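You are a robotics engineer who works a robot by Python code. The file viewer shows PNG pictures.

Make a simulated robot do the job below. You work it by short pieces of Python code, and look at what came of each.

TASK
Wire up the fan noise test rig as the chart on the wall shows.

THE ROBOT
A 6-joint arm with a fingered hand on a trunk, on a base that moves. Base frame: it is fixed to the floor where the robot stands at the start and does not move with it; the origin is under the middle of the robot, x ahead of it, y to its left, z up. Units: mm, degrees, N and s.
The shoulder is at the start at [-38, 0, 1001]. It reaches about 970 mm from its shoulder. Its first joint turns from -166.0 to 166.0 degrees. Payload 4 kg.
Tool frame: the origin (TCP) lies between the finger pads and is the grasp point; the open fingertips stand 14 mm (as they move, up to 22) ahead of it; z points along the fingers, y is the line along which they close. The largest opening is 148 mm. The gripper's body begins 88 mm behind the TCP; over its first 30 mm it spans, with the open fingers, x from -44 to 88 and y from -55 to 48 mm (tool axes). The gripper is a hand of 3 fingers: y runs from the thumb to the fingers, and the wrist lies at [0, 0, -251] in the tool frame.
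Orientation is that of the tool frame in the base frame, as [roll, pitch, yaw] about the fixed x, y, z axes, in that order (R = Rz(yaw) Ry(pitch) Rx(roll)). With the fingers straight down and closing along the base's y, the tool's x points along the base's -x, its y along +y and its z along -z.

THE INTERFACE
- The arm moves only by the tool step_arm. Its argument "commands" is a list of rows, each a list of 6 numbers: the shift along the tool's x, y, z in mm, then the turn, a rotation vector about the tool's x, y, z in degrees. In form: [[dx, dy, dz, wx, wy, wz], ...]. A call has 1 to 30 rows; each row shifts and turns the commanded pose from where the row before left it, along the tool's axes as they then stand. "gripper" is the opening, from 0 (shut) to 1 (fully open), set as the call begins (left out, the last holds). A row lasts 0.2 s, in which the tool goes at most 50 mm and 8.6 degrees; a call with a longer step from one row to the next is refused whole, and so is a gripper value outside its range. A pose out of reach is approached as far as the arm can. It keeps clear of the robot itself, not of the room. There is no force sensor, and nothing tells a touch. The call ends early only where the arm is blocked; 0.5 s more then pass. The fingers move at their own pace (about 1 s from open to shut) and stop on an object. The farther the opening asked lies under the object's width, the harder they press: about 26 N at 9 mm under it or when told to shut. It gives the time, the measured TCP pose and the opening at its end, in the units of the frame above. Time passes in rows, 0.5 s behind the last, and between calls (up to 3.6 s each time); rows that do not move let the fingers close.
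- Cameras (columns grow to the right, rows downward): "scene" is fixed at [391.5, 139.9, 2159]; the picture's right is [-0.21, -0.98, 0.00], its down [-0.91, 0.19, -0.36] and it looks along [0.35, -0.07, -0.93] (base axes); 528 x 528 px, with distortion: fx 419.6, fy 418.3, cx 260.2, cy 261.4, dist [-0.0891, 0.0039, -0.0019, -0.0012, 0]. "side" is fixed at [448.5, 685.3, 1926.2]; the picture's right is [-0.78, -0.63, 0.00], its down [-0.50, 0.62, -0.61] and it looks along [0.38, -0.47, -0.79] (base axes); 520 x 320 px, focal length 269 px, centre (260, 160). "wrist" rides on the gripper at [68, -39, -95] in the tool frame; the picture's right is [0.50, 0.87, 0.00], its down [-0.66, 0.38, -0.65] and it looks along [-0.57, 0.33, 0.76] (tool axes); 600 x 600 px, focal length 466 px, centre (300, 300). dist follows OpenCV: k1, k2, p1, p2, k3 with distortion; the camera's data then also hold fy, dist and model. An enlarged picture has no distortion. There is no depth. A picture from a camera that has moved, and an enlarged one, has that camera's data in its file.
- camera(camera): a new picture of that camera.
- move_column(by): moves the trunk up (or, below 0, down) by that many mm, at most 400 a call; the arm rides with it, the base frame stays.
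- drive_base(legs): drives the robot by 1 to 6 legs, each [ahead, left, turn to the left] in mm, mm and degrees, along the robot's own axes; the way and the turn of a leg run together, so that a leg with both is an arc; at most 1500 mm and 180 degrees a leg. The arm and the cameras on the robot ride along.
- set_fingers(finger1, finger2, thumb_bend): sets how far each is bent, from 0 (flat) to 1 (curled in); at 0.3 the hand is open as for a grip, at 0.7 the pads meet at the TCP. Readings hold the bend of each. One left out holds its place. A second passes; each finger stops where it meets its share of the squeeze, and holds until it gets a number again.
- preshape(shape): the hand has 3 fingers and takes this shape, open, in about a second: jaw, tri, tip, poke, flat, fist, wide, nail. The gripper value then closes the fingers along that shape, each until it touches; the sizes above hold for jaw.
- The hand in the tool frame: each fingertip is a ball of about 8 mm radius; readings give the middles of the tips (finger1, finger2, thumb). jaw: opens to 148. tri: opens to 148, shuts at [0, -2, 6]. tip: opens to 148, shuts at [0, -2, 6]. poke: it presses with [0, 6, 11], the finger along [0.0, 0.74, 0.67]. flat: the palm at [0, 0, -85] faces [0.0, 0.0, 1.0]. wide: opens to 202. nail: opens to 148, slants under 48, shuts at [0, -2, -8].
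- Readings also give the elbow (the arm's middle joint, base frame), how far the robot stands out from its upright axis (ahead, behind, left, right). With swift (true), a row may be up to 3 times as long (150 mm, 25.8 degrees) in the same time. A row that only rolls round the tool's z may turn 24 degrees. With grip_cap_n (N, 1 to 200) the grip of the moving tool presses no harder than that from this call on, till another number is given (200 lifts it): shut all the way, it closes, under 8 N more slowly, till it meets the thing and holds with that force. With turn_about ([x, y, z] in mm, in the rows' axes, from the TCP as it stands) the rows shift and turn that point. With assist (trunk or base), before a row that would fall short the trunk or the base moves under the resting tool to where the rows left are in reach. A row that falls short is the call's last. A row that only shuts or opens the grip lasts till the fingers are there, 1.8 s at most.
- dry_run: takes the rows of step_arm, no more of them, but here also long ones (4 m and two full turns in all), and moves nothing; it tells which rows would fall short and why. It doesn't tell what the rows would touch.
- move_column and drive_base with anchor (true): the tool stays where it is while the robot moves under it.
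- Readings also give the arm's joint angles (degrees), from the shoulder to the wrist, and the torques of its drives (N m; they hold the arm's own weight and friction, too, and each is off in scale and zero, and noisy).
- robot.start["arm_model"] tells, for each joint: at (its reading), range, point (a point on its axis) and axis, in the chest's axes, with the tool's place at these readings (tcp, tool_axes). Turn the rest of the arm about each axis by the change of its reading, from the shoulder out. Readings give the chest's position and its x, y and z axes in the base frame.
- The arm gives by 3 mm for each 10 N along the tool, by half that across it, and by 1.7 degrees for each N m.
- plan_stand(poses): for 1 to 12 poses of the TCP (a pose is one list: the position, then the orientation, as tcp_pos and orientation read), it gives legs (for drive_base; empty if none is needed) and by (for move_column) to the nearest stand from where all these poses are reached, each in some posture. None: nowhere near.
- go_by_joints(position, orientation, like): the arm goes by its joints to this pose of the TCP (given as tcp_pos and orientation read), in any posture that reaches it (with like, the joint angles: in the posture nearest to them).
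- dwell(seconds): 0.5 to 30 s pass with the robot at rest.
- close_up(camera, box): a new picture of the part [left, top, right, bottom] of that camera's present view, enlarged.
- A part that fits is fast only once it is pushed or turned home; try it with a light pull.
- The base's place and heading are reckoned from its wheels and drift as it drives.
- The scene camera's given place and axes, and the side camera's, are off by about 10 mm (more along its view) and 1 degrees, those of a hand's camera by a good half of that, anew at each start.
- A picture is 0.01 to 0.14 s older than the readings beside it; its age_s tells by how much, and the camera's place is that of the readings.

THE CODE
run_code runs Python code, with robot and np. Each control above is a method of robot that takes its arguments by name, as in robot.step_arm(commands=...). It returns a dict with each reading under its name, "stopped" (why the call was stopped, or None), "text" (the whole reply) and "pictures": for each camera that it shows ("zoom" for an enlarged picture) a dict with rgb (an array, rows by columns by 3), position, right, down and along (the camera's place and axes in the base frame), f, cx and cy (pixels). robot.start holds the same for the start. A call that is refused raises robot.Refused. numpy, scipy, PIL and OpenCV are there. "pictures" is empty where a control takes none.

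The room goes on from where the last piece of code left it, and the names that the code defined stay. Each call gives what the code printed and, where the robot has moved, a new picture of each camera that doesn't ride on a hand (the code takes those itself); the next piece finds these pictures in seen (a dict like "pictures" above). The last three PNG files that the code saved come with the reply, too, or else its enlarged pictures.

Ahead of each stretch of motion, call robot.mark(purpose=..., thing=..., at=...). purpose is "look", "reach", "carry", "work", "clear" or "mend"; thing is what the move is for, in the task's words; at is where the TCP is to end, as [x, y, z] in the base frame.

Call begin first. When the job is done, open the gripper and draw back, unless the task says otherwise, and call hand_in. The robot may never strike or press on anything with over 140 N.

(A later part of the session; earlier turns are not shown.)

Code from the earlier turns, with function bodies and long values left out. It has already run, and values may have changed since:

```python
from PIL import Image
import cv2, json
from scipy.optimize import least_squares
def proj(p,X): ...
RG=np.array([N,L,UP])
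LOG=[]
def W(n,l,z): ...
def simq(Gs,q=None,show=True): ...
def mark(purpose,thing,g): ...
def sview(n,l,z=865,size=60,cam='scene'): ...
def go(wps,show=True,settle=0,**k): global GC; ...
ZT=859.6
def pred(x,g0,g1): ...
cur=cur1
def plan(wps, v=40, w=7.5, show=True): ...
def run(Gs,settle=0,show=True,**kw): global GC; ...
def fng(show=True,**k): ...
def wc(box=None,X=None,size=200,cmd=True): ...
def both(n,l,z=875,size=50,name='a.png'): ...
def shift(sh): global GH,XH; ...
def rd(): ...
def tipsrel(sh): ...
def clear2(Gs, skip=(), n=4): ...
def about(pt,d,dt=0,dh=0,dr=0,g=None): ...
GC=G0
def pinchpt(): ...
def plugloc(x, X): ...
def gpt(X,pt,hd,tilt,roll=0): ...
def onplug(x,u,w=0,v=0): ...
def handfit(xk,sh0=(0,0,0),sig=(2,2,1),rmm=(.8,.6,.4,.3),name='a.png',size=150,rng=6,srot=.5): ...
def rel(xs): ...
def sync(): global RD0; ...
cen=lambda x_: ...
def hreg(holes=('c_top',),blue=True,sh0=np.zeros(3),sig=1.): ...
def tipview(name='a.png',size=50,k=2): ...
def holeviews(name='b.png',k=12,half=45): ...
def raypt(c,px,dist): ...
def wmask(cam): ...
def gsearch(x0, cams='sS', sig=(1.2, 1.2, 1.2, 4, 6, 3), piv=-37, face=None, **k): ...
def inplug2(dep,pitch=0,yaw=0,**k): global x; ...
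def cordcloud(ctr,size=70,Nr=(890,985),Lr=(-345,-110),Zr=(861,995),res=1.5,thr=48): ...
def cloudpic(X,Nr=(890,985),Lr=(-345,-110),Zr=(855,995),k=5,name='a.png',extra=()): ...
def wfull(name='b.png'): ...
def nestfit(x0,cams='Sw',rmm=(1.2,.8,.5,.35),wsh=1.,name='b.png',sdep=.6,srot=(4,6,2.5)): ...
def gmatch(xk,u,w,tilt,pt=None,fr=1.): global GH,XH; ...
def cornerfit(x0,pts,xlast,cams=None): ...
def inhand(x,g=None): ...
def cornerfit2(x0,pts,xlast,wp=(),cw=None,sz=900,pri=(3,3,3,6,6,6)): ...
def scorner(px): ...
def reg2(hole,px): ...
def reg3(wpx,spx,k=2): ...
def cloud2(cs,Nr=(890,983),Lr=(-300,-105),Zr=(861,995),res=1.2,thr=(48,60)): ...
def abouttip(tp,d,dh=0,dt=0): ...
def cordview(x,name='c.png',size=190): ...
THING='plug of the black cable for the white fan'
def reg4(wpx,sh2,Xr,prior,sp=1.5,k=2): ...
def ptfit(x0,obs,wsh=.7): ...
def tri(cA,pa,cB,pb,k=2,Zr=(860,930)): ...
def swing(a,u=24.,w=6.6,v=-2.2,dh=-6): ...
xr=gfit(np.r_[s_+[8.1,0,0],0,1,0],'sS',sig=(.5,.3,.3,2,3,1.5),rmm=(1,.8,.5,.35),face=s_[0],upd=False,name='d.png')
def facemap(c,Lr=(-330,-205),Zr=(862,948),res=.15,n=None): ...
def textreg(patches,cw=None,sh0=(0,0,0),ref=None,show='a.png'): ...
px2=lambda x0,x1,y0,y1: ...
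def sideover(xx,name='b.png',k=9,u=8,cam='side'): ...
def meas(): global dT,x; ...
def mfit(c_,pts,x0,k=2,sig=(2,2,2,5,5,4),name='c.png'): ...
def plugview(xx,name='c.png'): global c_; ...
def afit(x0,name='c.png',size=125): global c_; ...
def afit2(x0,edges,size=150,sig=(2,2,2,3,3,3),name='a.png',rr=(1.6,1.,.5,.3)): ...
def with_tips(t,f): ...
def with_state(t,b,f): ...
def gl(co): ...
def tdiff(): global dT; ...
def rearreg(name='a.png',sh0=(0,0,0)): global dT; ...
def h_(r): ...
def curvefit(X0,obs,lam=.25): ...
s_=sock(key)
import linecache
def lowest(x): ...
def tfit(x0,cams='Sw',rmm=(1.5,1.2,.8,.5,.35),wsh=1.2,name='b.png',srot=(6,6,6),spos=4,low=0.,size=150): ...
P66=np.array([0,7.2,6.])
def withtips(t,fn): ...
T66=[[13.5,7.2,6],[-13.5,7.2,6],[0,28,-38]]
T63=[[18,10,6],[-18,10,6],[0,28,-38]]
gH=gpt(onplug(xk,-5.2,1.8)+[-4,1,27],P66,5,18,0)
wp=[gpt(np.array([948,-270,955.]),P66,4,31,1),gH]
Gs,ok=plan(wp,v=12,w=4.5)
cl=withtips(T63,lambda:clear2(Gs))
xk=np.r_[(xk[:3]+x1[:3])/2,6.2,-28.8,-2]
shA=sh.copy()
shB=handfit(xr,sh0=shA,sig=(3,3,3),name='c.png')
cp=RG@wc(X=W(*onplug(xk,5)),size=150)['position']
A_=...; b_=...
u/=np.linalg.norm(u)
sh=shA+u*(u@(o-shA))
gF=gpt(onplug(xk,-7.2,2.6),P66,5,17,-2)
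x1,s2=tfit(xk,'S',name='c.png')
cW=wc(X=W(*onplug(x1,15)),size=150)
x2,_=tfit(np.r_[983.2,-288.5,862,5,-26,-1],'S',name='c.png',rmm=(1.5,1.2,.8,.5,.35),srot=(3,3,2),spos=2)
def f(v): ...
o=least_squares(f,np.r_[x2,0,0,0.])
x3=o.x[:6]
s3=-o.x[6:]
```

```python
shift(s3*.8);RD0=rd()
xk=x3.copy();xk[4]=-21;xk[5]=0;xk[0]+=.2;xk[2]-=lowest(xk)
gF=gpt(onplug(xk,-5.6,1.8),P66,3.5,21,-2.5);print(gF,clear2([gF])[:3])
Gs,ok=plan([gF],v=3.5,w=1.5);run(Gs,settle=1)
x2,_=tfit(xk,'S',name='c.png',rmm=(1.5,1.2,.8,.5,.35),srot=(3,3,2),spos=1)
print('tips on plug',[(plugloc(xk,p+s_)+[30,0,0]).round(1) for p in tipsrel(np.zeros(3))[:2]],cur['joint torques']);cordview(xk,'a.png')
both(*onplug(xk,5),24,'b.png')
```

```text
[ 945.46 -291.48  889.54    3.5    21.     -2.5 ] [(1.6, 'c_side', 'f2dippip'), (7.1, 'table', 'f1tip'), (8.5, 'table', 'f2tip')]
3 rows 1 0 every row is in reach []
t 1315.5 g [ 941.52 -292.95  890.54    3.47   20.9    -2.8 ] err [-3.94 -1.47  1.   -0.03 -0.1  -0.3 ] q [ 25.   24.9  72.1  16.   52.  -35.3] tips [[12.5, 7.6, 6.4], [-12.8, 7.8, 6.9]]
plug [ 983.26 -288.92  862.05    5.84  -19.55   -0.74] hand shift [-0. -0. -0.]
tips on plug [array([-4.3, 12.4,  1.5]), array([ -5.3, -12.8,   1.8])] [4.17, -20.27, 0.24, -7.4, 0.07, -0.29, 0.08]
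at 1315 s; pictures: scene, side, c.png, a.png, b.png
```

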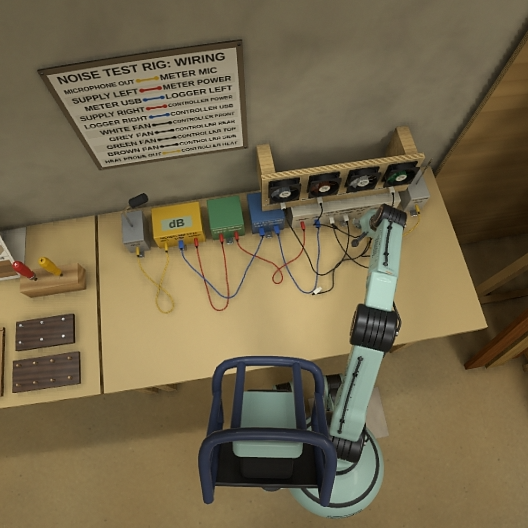

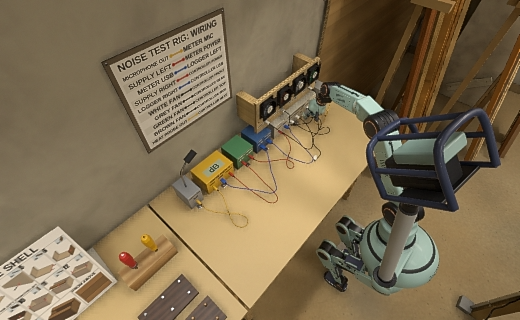

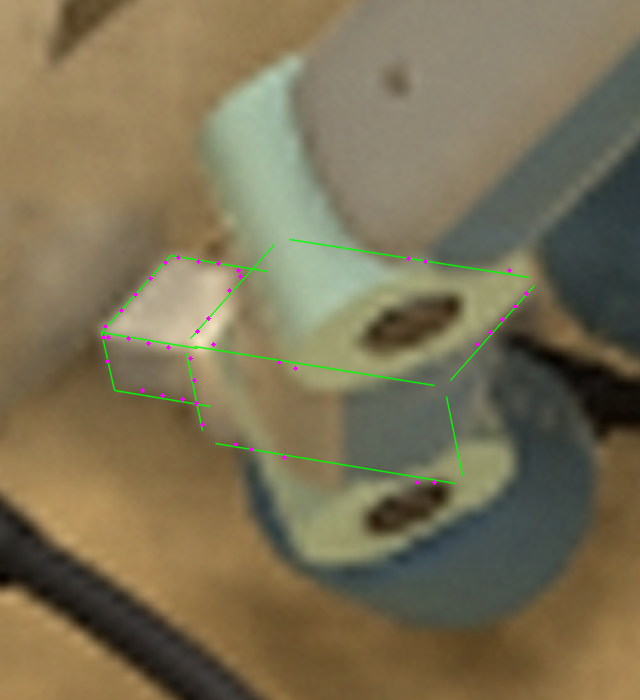

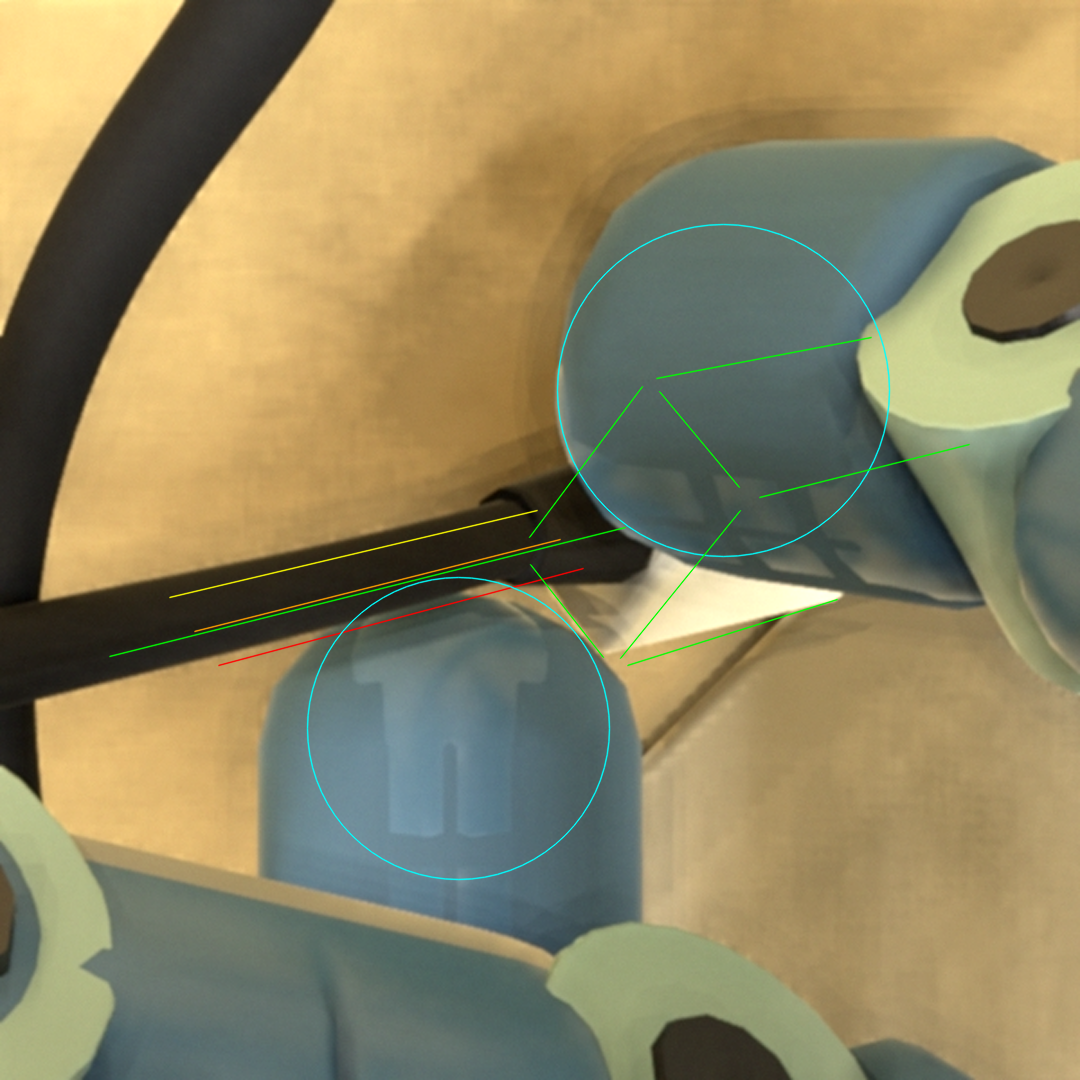

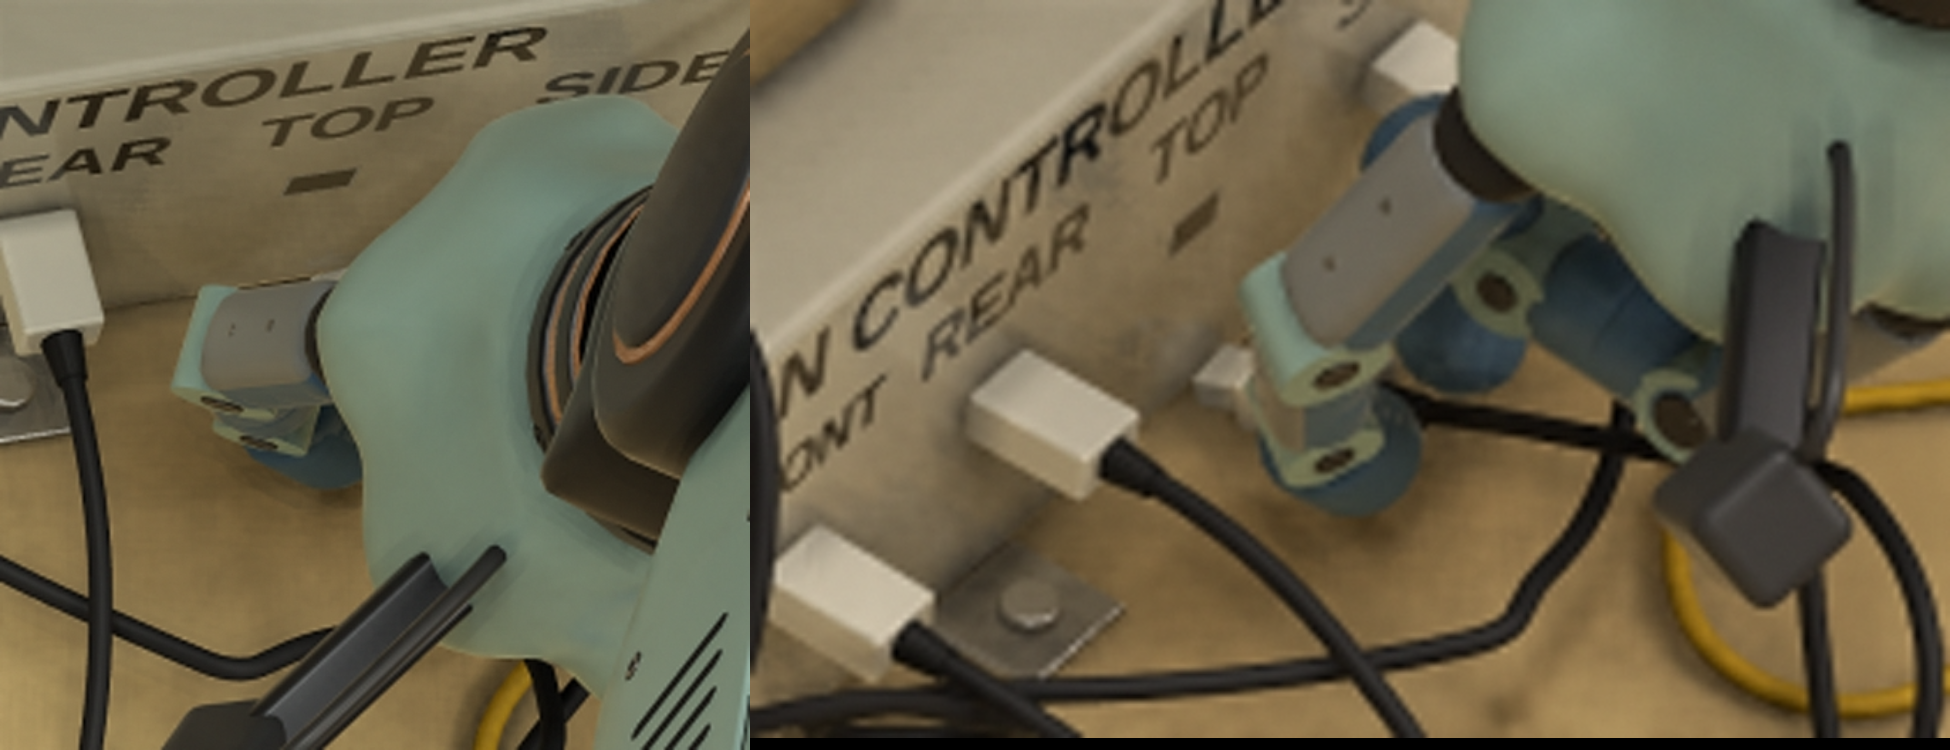

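```python
xk[4]=-19.5;xk[2]-=lowest(xk);XH,GH=xk.copy(),GC.copy()
fng(a=.725,b=.725);cordview(xk,'a.png');f_=np.array(cur['fingertips']);print('gap',f_[0,0]-f_[1,0],cur['joint torques'])
if f_[0,0]-f_[1,0]>16:
    pp=pinchpt();mark('carry',THING,gpt(s_+[-48,0,0],pp,0,45))
    wp=[about(pp,np.array([-4,1,5.]),dt=2),about(pp,np.array([-12,8,32.]),dt=12,dh=-1),about(pp,np.array([-14,14,52.]),dt=19,dh=-2,dr=1)]
    Gs,ok=plan(wp,v=9,w=3.5);print(clear2(Gs));run(Gs,settle=1)
    x=gsearch(pred(XH,GH,GC),sig=(2,2,2.5,4,6,4),name='b.png');print(x,rel(x),inhand(x));cordview(x,'c.png')
```

```text
t 1316.8 bend [0.72, 0.69, 1.0] [[4.1, 2.1, 4.5], [-10.0, 1.8, 7.2], [0.0, 28.0, -41.3]] w 38.2
gap 14.1 [3.36, -21.22, 0.59, -7.55, 0.18, -0.3, 0.08]
at 1317 s; pictures: scene, side, a.png
```

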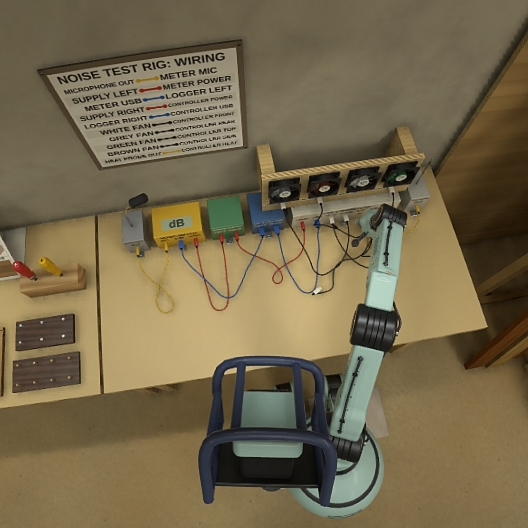

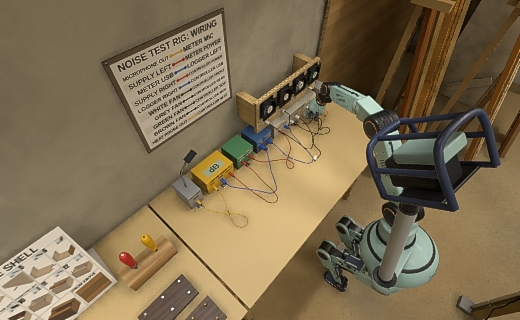

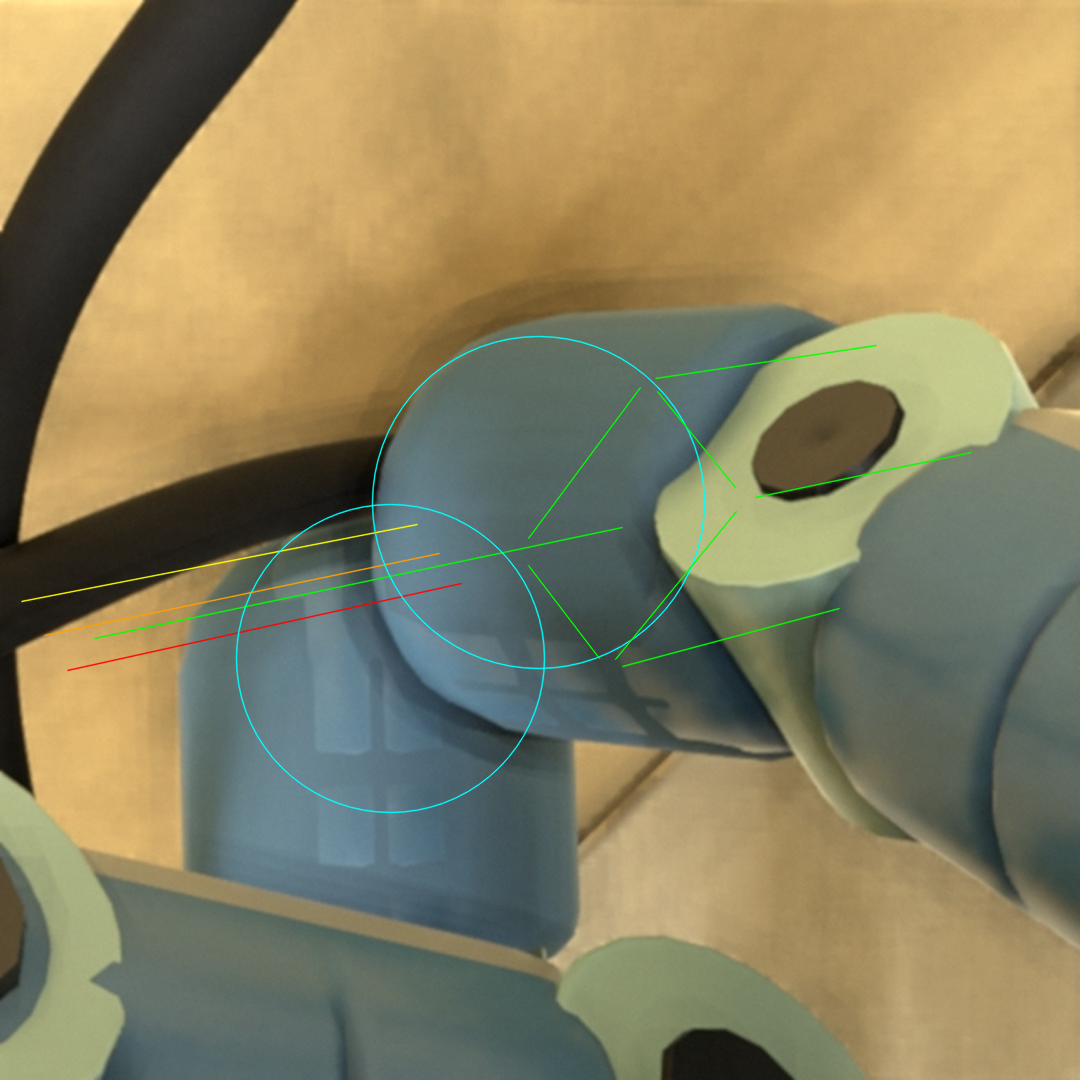

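```python
for a,b in ((531,540),(559,568),(592,600),(614,622),(643,650),(669,676)):
    print([(i,LOG[i]['bend'][:2],LOG[i]['fingertips'][0],LOG[i]['fingertips'][1]) for i in range(a+1,b) if abs(LOG[i]['bend'][0]-LOG[i-1]['bend'][0])>.012])
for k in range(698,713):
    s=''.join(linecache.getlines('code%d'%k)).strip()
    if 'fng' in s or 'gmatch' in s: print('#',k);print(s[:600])
both(*onplug(xk,5),24,'b.png')
```

```text
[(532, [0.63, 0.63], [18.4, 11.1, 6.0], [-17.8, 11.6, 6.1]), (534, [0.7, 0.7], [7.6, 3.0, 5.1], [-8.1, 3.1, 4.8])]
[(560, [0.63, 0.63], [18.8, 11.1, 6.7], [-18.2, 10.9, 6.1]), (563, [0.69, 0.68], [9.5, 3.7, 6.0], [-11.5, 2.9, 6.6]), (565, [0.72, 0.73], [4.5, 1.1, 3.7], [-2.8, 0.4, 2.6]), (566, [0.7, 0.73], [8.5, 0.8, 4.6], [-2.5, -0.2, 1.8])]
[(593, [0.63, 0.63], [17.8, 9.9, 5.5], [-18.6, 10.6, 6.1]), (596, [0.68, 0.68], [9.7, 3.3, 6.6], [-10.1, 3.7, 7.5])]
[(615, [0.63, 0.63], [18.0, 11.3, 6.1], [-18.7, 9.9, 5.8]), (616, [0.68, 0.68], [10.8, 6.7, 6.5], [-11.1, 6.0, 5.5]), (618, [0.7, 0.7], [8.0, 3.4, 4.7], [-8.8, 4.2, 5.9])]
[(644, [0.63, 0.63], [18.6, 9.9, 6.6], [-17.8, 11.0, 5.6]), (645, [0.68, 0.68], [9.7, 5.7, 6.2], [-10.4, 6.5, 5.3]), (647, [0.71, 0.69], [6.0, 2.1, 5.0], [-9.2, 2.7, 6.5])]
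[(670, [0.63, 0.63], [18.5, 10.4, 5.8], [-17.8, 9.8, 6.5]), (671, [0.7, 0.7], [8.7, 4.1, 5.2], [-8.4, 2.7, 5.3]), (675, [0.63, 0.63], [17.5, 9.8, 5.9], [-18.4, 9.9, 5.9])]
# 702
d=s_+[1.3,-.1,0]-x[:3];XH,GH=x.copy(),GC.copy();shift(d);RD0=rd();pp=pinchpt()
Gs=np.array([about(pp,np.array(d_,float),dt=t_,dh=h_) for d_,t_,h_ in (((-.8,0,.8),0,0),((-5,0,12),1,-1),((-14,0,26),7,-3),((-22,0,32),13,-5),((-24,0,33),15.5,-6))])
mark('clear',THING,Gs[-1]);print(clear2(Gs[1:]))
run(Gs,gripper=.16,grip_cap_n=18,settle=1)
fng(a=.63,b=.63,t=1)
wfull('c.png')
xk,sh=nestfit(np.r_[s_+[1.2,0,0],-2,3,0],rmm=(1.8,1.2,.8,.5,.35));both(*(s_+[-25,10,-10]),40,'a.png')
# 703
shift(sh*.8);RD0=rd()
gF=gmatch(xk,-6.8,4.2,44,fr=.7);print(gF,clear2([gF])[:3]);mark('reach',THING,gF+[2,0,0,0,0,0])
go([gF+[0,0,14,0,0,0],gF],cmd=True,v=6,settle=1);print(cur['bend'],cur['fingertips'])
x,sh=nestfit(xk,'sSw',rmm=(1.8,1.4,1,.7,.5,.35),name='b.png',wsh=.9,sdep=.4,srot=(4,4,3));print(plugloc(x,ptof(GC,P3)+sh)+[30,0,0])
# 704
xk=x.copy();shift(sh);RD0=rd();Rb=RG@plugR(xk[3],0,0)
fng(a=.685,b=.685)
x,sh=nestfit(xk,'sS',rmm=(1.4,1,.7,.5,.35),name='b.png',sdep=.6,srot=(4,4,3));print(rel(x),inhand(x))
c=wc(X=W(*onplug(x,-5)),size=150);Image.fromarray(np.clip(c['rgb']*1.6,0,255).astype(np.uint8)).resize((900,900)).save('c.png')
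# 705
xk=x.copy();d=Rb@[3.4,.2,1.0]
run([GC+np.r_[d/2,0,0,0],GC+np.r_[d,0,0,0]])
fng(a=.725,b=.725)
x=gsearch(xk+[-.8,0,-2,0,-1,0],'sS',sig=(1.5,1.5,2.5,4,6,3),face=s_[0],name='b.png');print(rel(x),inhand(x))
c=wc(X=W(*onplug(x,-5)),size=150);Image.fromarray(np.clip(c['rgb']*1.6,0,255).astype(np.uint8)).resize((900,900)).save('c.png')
at 1317 s; pictures: b.png
```

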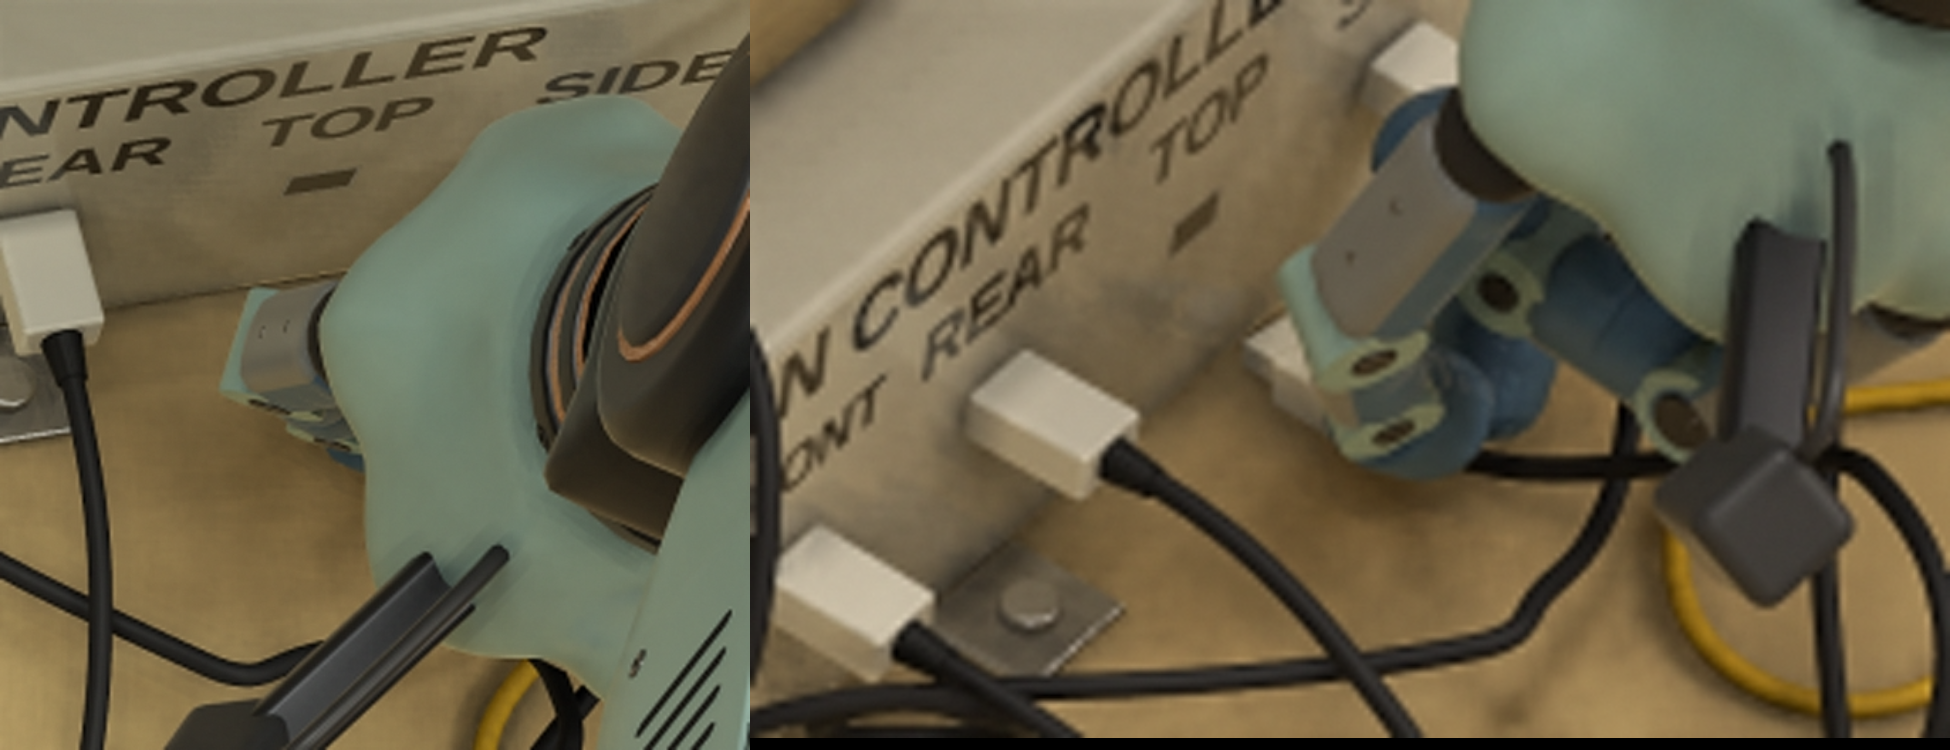

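```python
mark('mend',THING,GC);fng(a=.655,b=.655)
x0=np.r_[983.2,-298,863,-12,-8,0];x0[2]-=lowest(x0)
cS=sview(*onplug(x0,10),14,'side');cW=wc(X=W(*onplug(x0,0)),size=190)
Image.fromarray(cv2.resize(np.clip(cS['rgb']*1.3,0,255).astype(np.uint8),None,fx=2,fy=2,interpolation=cv2.INTER_CUBIC)).save('a.png')
Image.fromarray(cv2.resize(np.clip(cW['rgb']*1.5,0,255).astype(np.uint8),None,fx=2,fy=2,interpolation=cv2.INTER_CUBIC)).save('b.png');wfull('c.png')
```

```text
t 1318.3 bend [0.65, 0.64, 1.0] [[15.6, 8.1, 6.0], [-15.9, 10.7, 6.2], [0.0, 27.5, -39.4]] w 36.2
at 1318 s; pictures: scene, side, a.png, b.png, c.png
```

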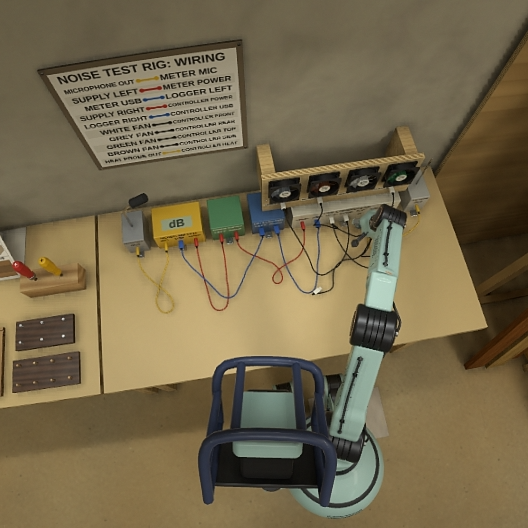

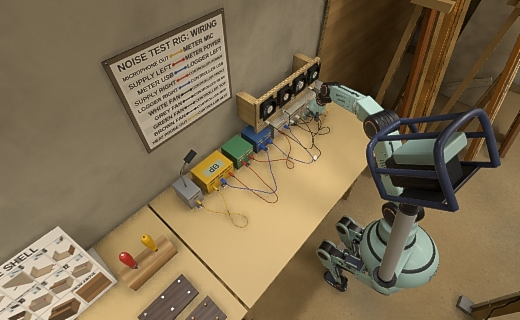

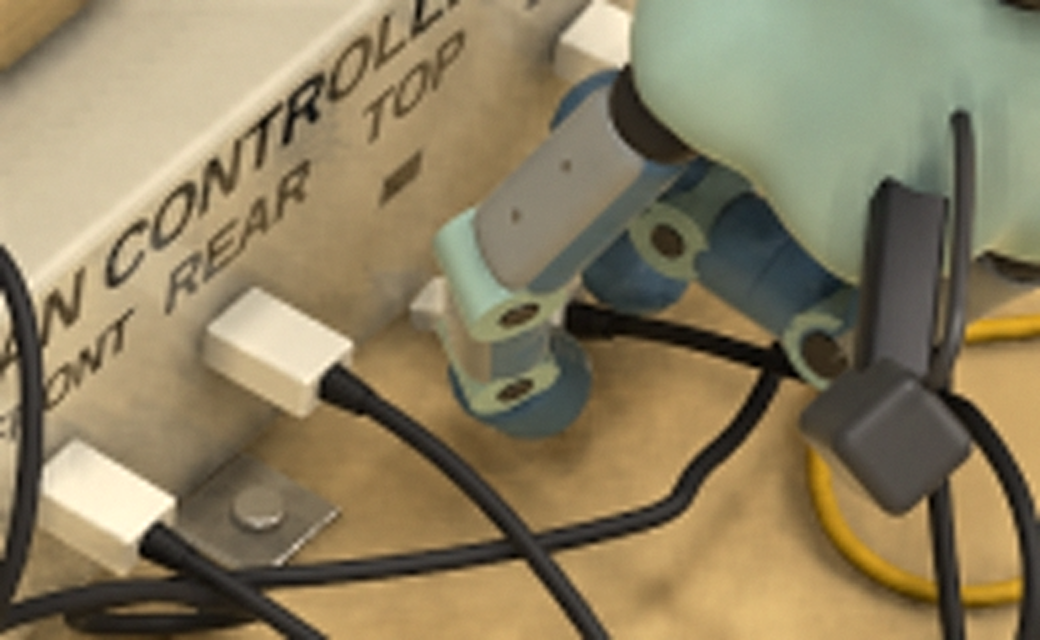

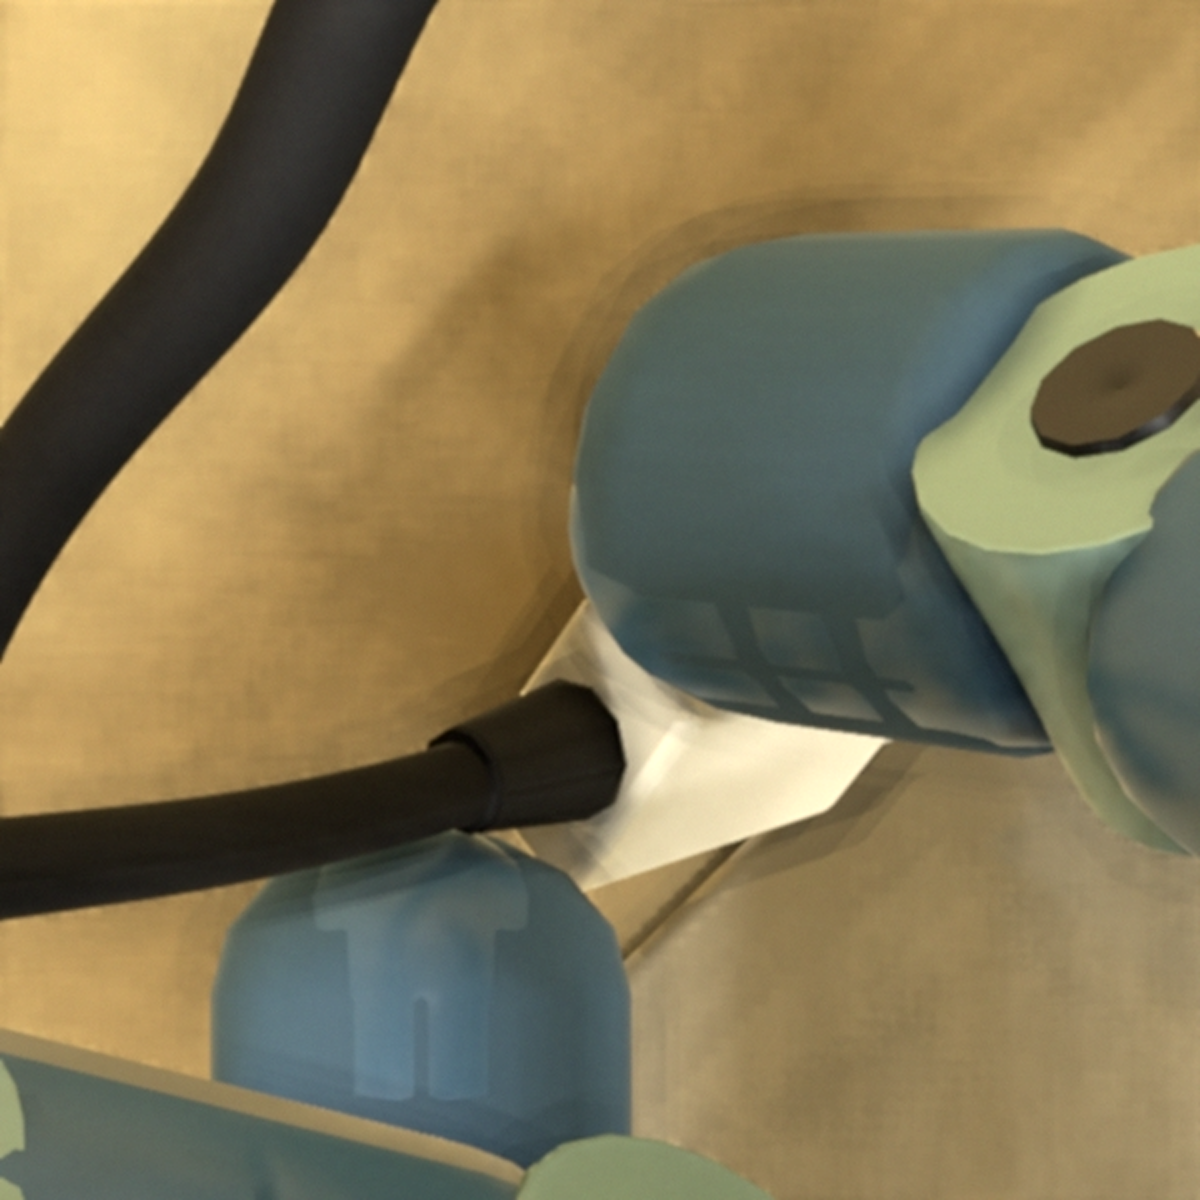

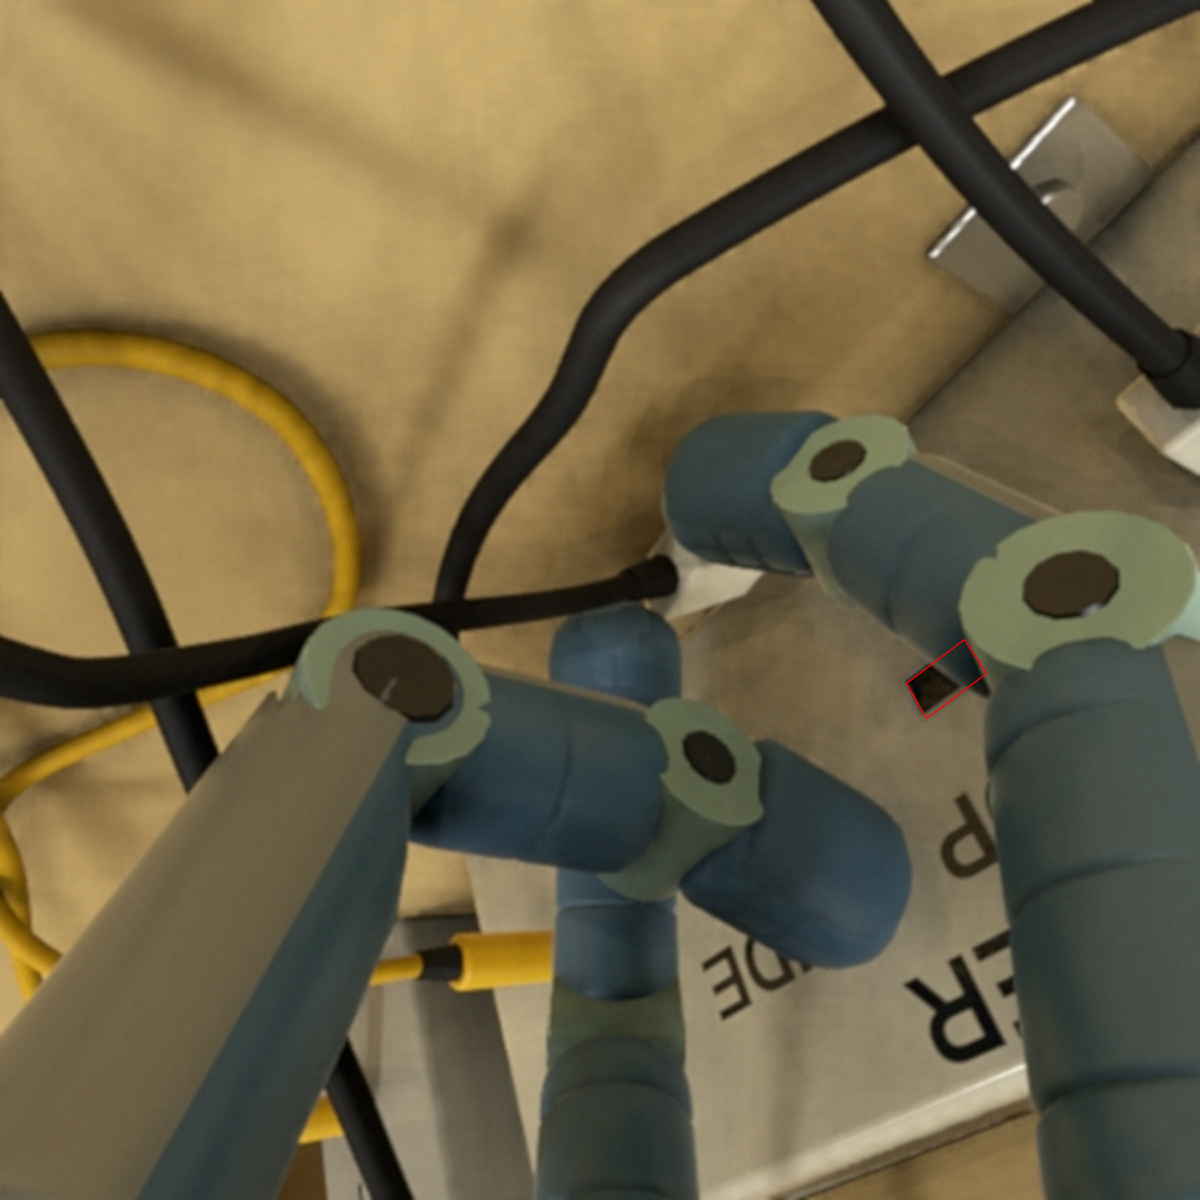

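```python
def pfit2(x0,obs,wsh=.7,sx=(3,3,3,6,6,5),low=0.):
    x0=np.array(x0,float)
    def f(v):
        r=[]
        for c_,k,sg,pts,lns in obs:
            sc=c_['f']/np.linalg.norm(W(*x0[:3])-c_['position']);P_=lambda q:proj(c_,W(*(onplug(v[:6],q[0],q[2],q[1])+(v[6:] if 'P' in c_ else 0))))
            for q,p in pts: r.append((P_(q)-(np.array(p)-(k-1)/2)/k)/sc/sg)
            for (a,b),p in lns:
                pa,pb=P_(a),P_(b);t_=(pb-pa)/np.linalg.norm(pb-pa);d=(np.array(p)-(k-1)/2)/k-pa;r.append([(d[0]*t_[1]-d[1]*t_[0])/sc/sg])
        return np.r_[np.concatenate(r),(v[:6]-x0)/np.array(sx),v[6:]/wsh,(lowest(v[:6])-low)/.2 if low is not None else 0]
    o=least_squares(f,np.r_[x0,0,0,0.],loss='soft_l1');print(o.x.round(2),o.fun.round(1));return o.x[:6],-o.x[6:]
def tipson(x,s3=0): return [(plugloc(x,p+s_+s3)+[30,0,0]).round(1).tolist() for p in tipsrel(np.zeros(3))[:2]]
x3,s3=pfit2([983,-291,862,5,-21,0],[(cW,2,.25,[((0,-7,4.5),(587,892)),((22,-7,4.5),(831,807)),((-9,0,0),(458,787))],[(((22,-7,4.5),(22,7,4.5)),(886,741)),(((0,-7,4.5),(0,-7,-4.5)),(519,833)),(((0,-7,-4.5),(0,7,-4.5)),(521,692)),(((0,-7,-4.5),(0,7,-4.5)),(585,602))]),(cS,2,.5,[((30,4.8,2.5),(412,305)),((30,4.8,-2.5),(418,326)),((0,0,0),(570,319)),((-9,0,0),(611,324))],[])])
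print(tipson(x3,s3))
shift(s3*.8);RD0=rd();xk=x3.copy();xk[4]+=1;xk[2]-=lowest(xk)
P70=np.array([0,3.2,5.])
gF=gpt(onplug(xk,-12.2,-.8),P70,xk[3]-1.5,20.5,-2);print(gF,gF-GC,clear2([gF])[:3])
if np.abs((gF-GC)[:3]).max()<6:
    Gs,ok=plan([gF],v=3,w=1.5);run(Gs,settle=1);fng(a=.685,b=.685);print(tipson(xk));cordview(xk,'a.png');both(*onplug(xk,5),24,'b.png')
```

```text
[ 982.98 -291.56  861.99    6.19  -22.78   -1.14    0.12    0.35   -0.35] [-1.9  2.7 -0.   0.3  2.8 -2.   0.3 -0.  -0.3 -0.2 -1.   0.6 -0.8  1.4  0.2 -0.5  1.3 -0.7 -0.  -0.2 -0.   0.2 -0.3 -0.2  0.2  0.5 -0.5 -0. ]
[[-4.3, 18.5, 1.6], [-4.2, -13.0, 3.3]]
[ 943.16 -295.4   890.6     4.69   20.5    -2.  ] [-2.2  -3.64  0.78  1.19 -0.5   0.5 ] [(0.1, 'c_side', 'f2dip'), (8.7, 'table', 'f1tip'), (10.6, 'table', 'f2tip')]
2 rows 1 0 every row is in reach []
t 1319.4 g [ 939.22 -296.9   891.3     4.57   20.3    -2.2 ] err [-3.94 -1.5   0.7  -0.12 -0.2  -0.2 ] q [ 25.7  25.3  71.4  16.9  53.3 -37.2] tips [[15.6, 8.1, 6.0], [-14.1, 6.8, 4.3]]
t 1320.6 bend [0.68, 0.68, 1.0] [[10.5, 6.0, 5.7], [-8.7, 6.3, 6.5], [-0.6, 28.1, -38.8]] w 36.3
[[-9.3, 10.4, 0.5], [-9.2, -8.8, 0.2]]
at 1321 s; pictures: scene, side, a.png, b.png
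```

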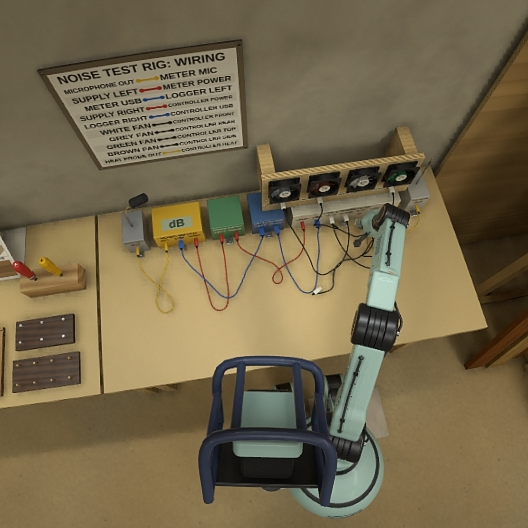

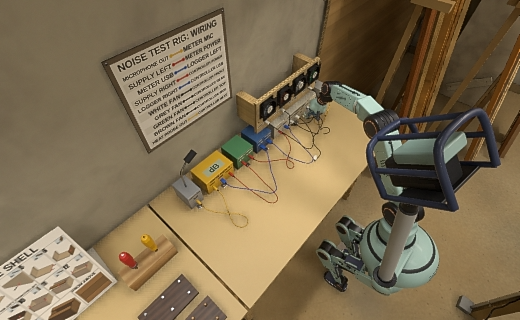

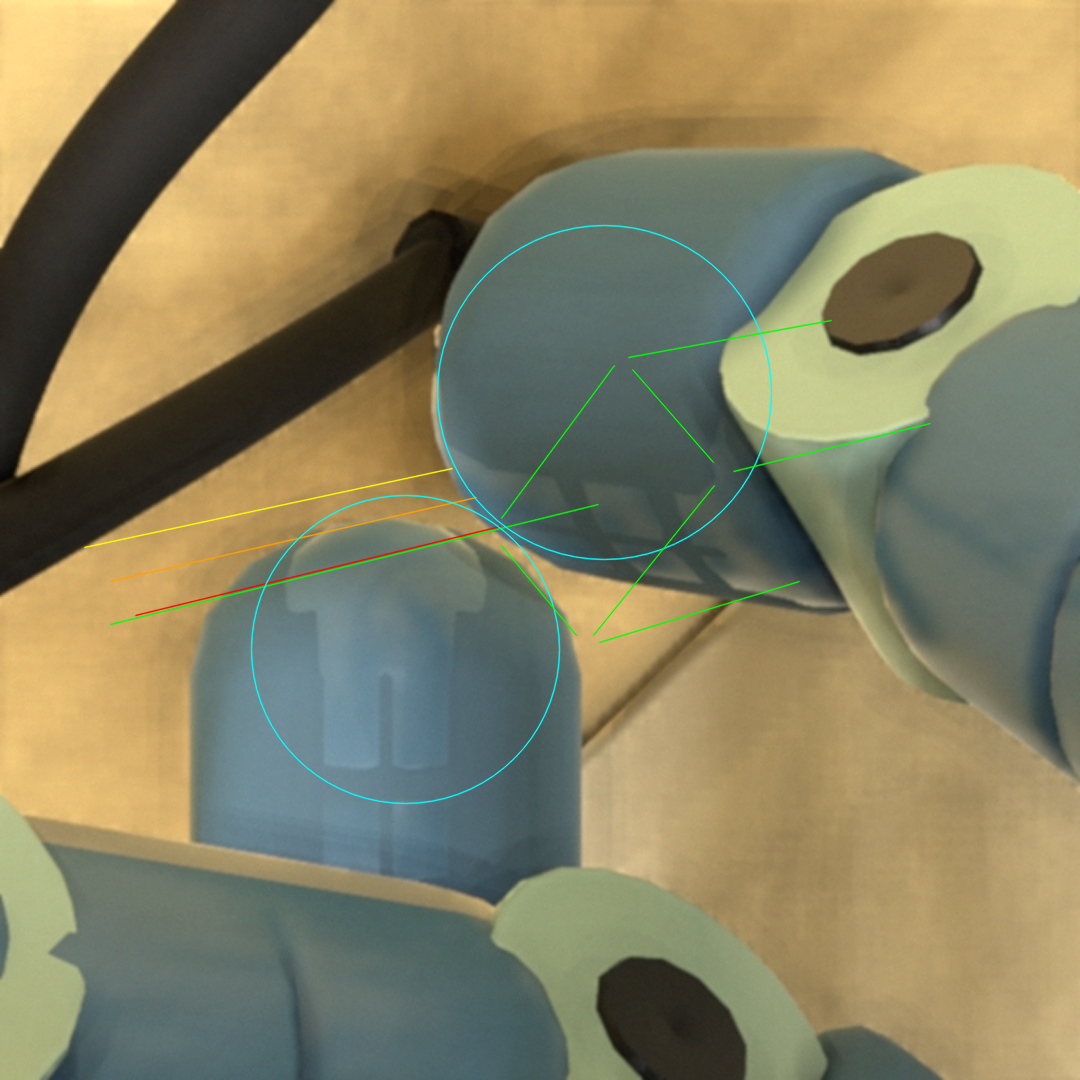

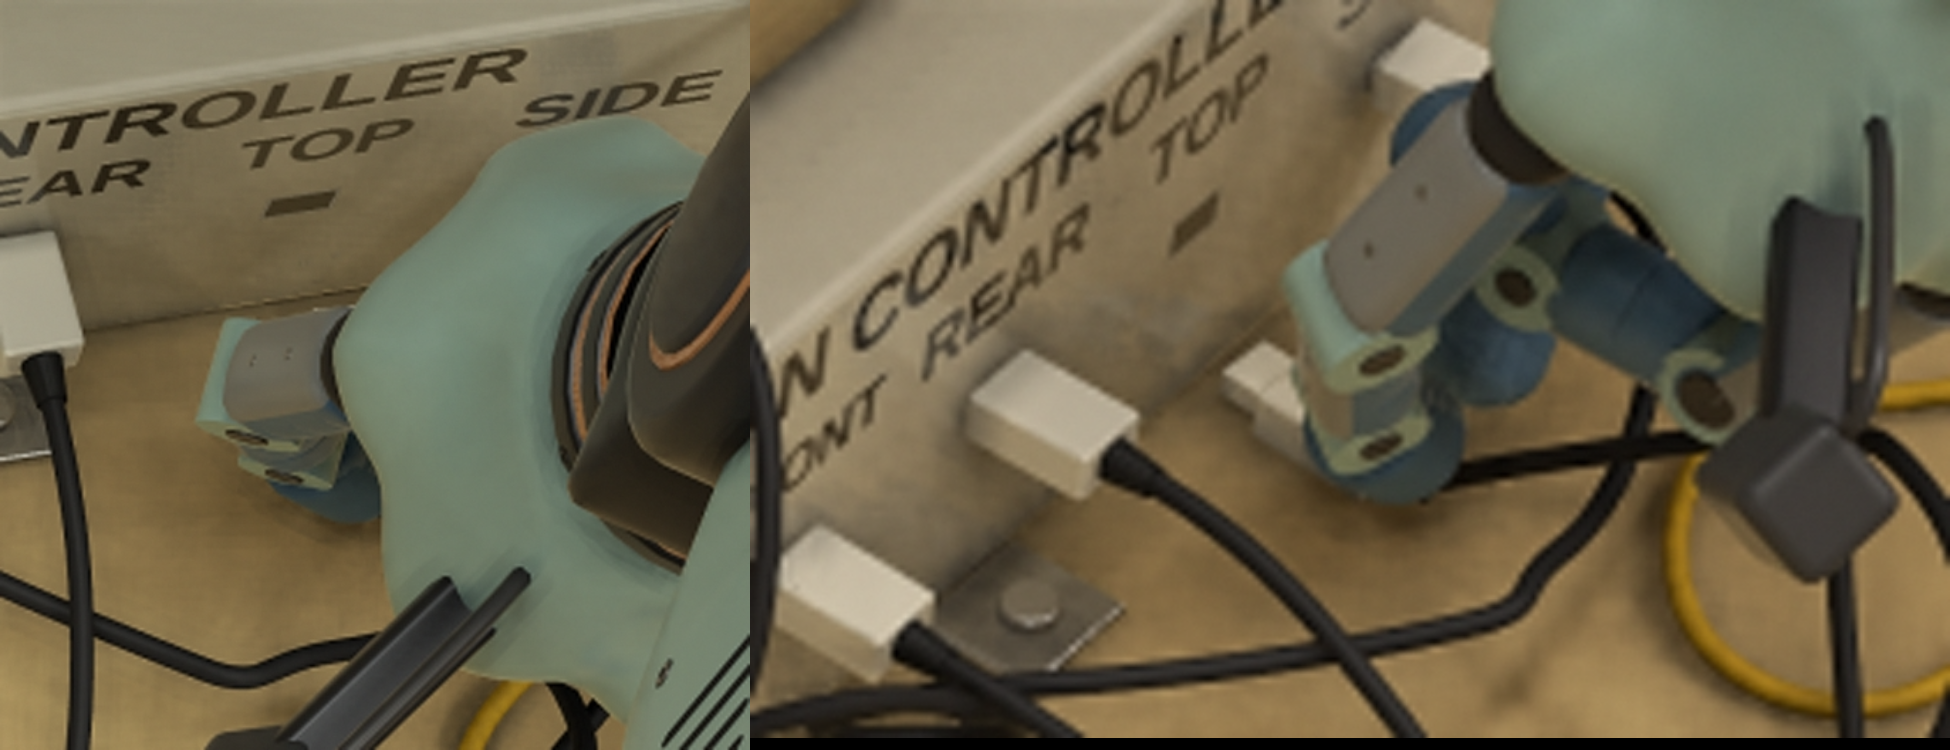

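```python
x0=np.r_[980,-293,ZT+4.5,-3,0,0]
cS=sview(*onplug(x0,15),24,'side')
x1=gsearch(x0,'S',sig=(4,4,.2,6,.3,.3),name='c.png');print(x1)
xk=np.r_[x1[:2],ZT+4.5,x1[3],0,0]
gH=gpt(onplug(xk,-19,13),P70,xk[3]*.7,42,0);gE=gpt(onplug(xk,-9.3,3.8),P70,xk[3],42,0)
print(gH,gH-GC,withtips(T66,lambda:(clear2([gH])[:3],clear2([gE])[:3])))
if np.abs(x1[:2]-x0[:2]).max()<7:
    fng(a=.645,b=.645)
    Gs,ok=plan([gH],v=6,w=4);print(clear2(Gs));run(Gs,settle=1)
    x1,s3=tfit(xk,'Sw',name='b.png',srot=(5,1,1),spos=3,wsh=1.2,rmm=(2.5,2,1.5,1.2,.8,.5,.35));wfull('a.png')
```

```text
plug rel [ -38.79  -39.68 -128.23] ypr [ 0.48 -3.82 -0.46] sd [0.77 1.33 1.41 0.77 0.74 1.01] n [43] wrist off 
[ 980.47 -292.46  862.73    0.48   -3.82   -0.46]
[ 925.97 -292.89  889.64    0.33   42.      0.  ] [-17.2    2.51  -0.96  -4.35  21.5    2.  ] ([(10.9, 'table', 'f1tip'), (10.9, 'table', 'f2tip'), (18.2, 'table', 'thpip')], [(1.7, 'table', 'f1tip'), (1.7, 'table', 'f2tip'), (9.0, 'table', 'thpip')])
t 1322.0 bend [0.64, 0.64, 1.0] [[15.2, 9.4, 6.0], [-17.5, 9.8, 5.5], [-0.3, 29.3, -38.1]] w 36.0
8 rows 1 0 every row is in reach []
[(2.5, 'c_side', 'f2dip'), (9.4, 'table', 'f1tip'), (11.1, 'table', 'f2tip'), (18.2, 'table', 'thpip')]
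t 1324.8 g [ 922.83 -294.3   890.96    0.27   42.      0.1 ] err [-3.13 -1.41  1.33 -0.07  0.    0.1 ] q [ 30.   16.1  96.7  58.5  29.1 -73.6] tips [[15.2, 9.4, 6.0], [-16.5, 10.7, 5.3]]
plug [ 979.16 -293.86  864.19    3.97   -0.08    0.29] hand shift [-1.56 -1.65 -1.71]
at 1325 s; pictures: scene, side, c.png, b.png, a.png
```

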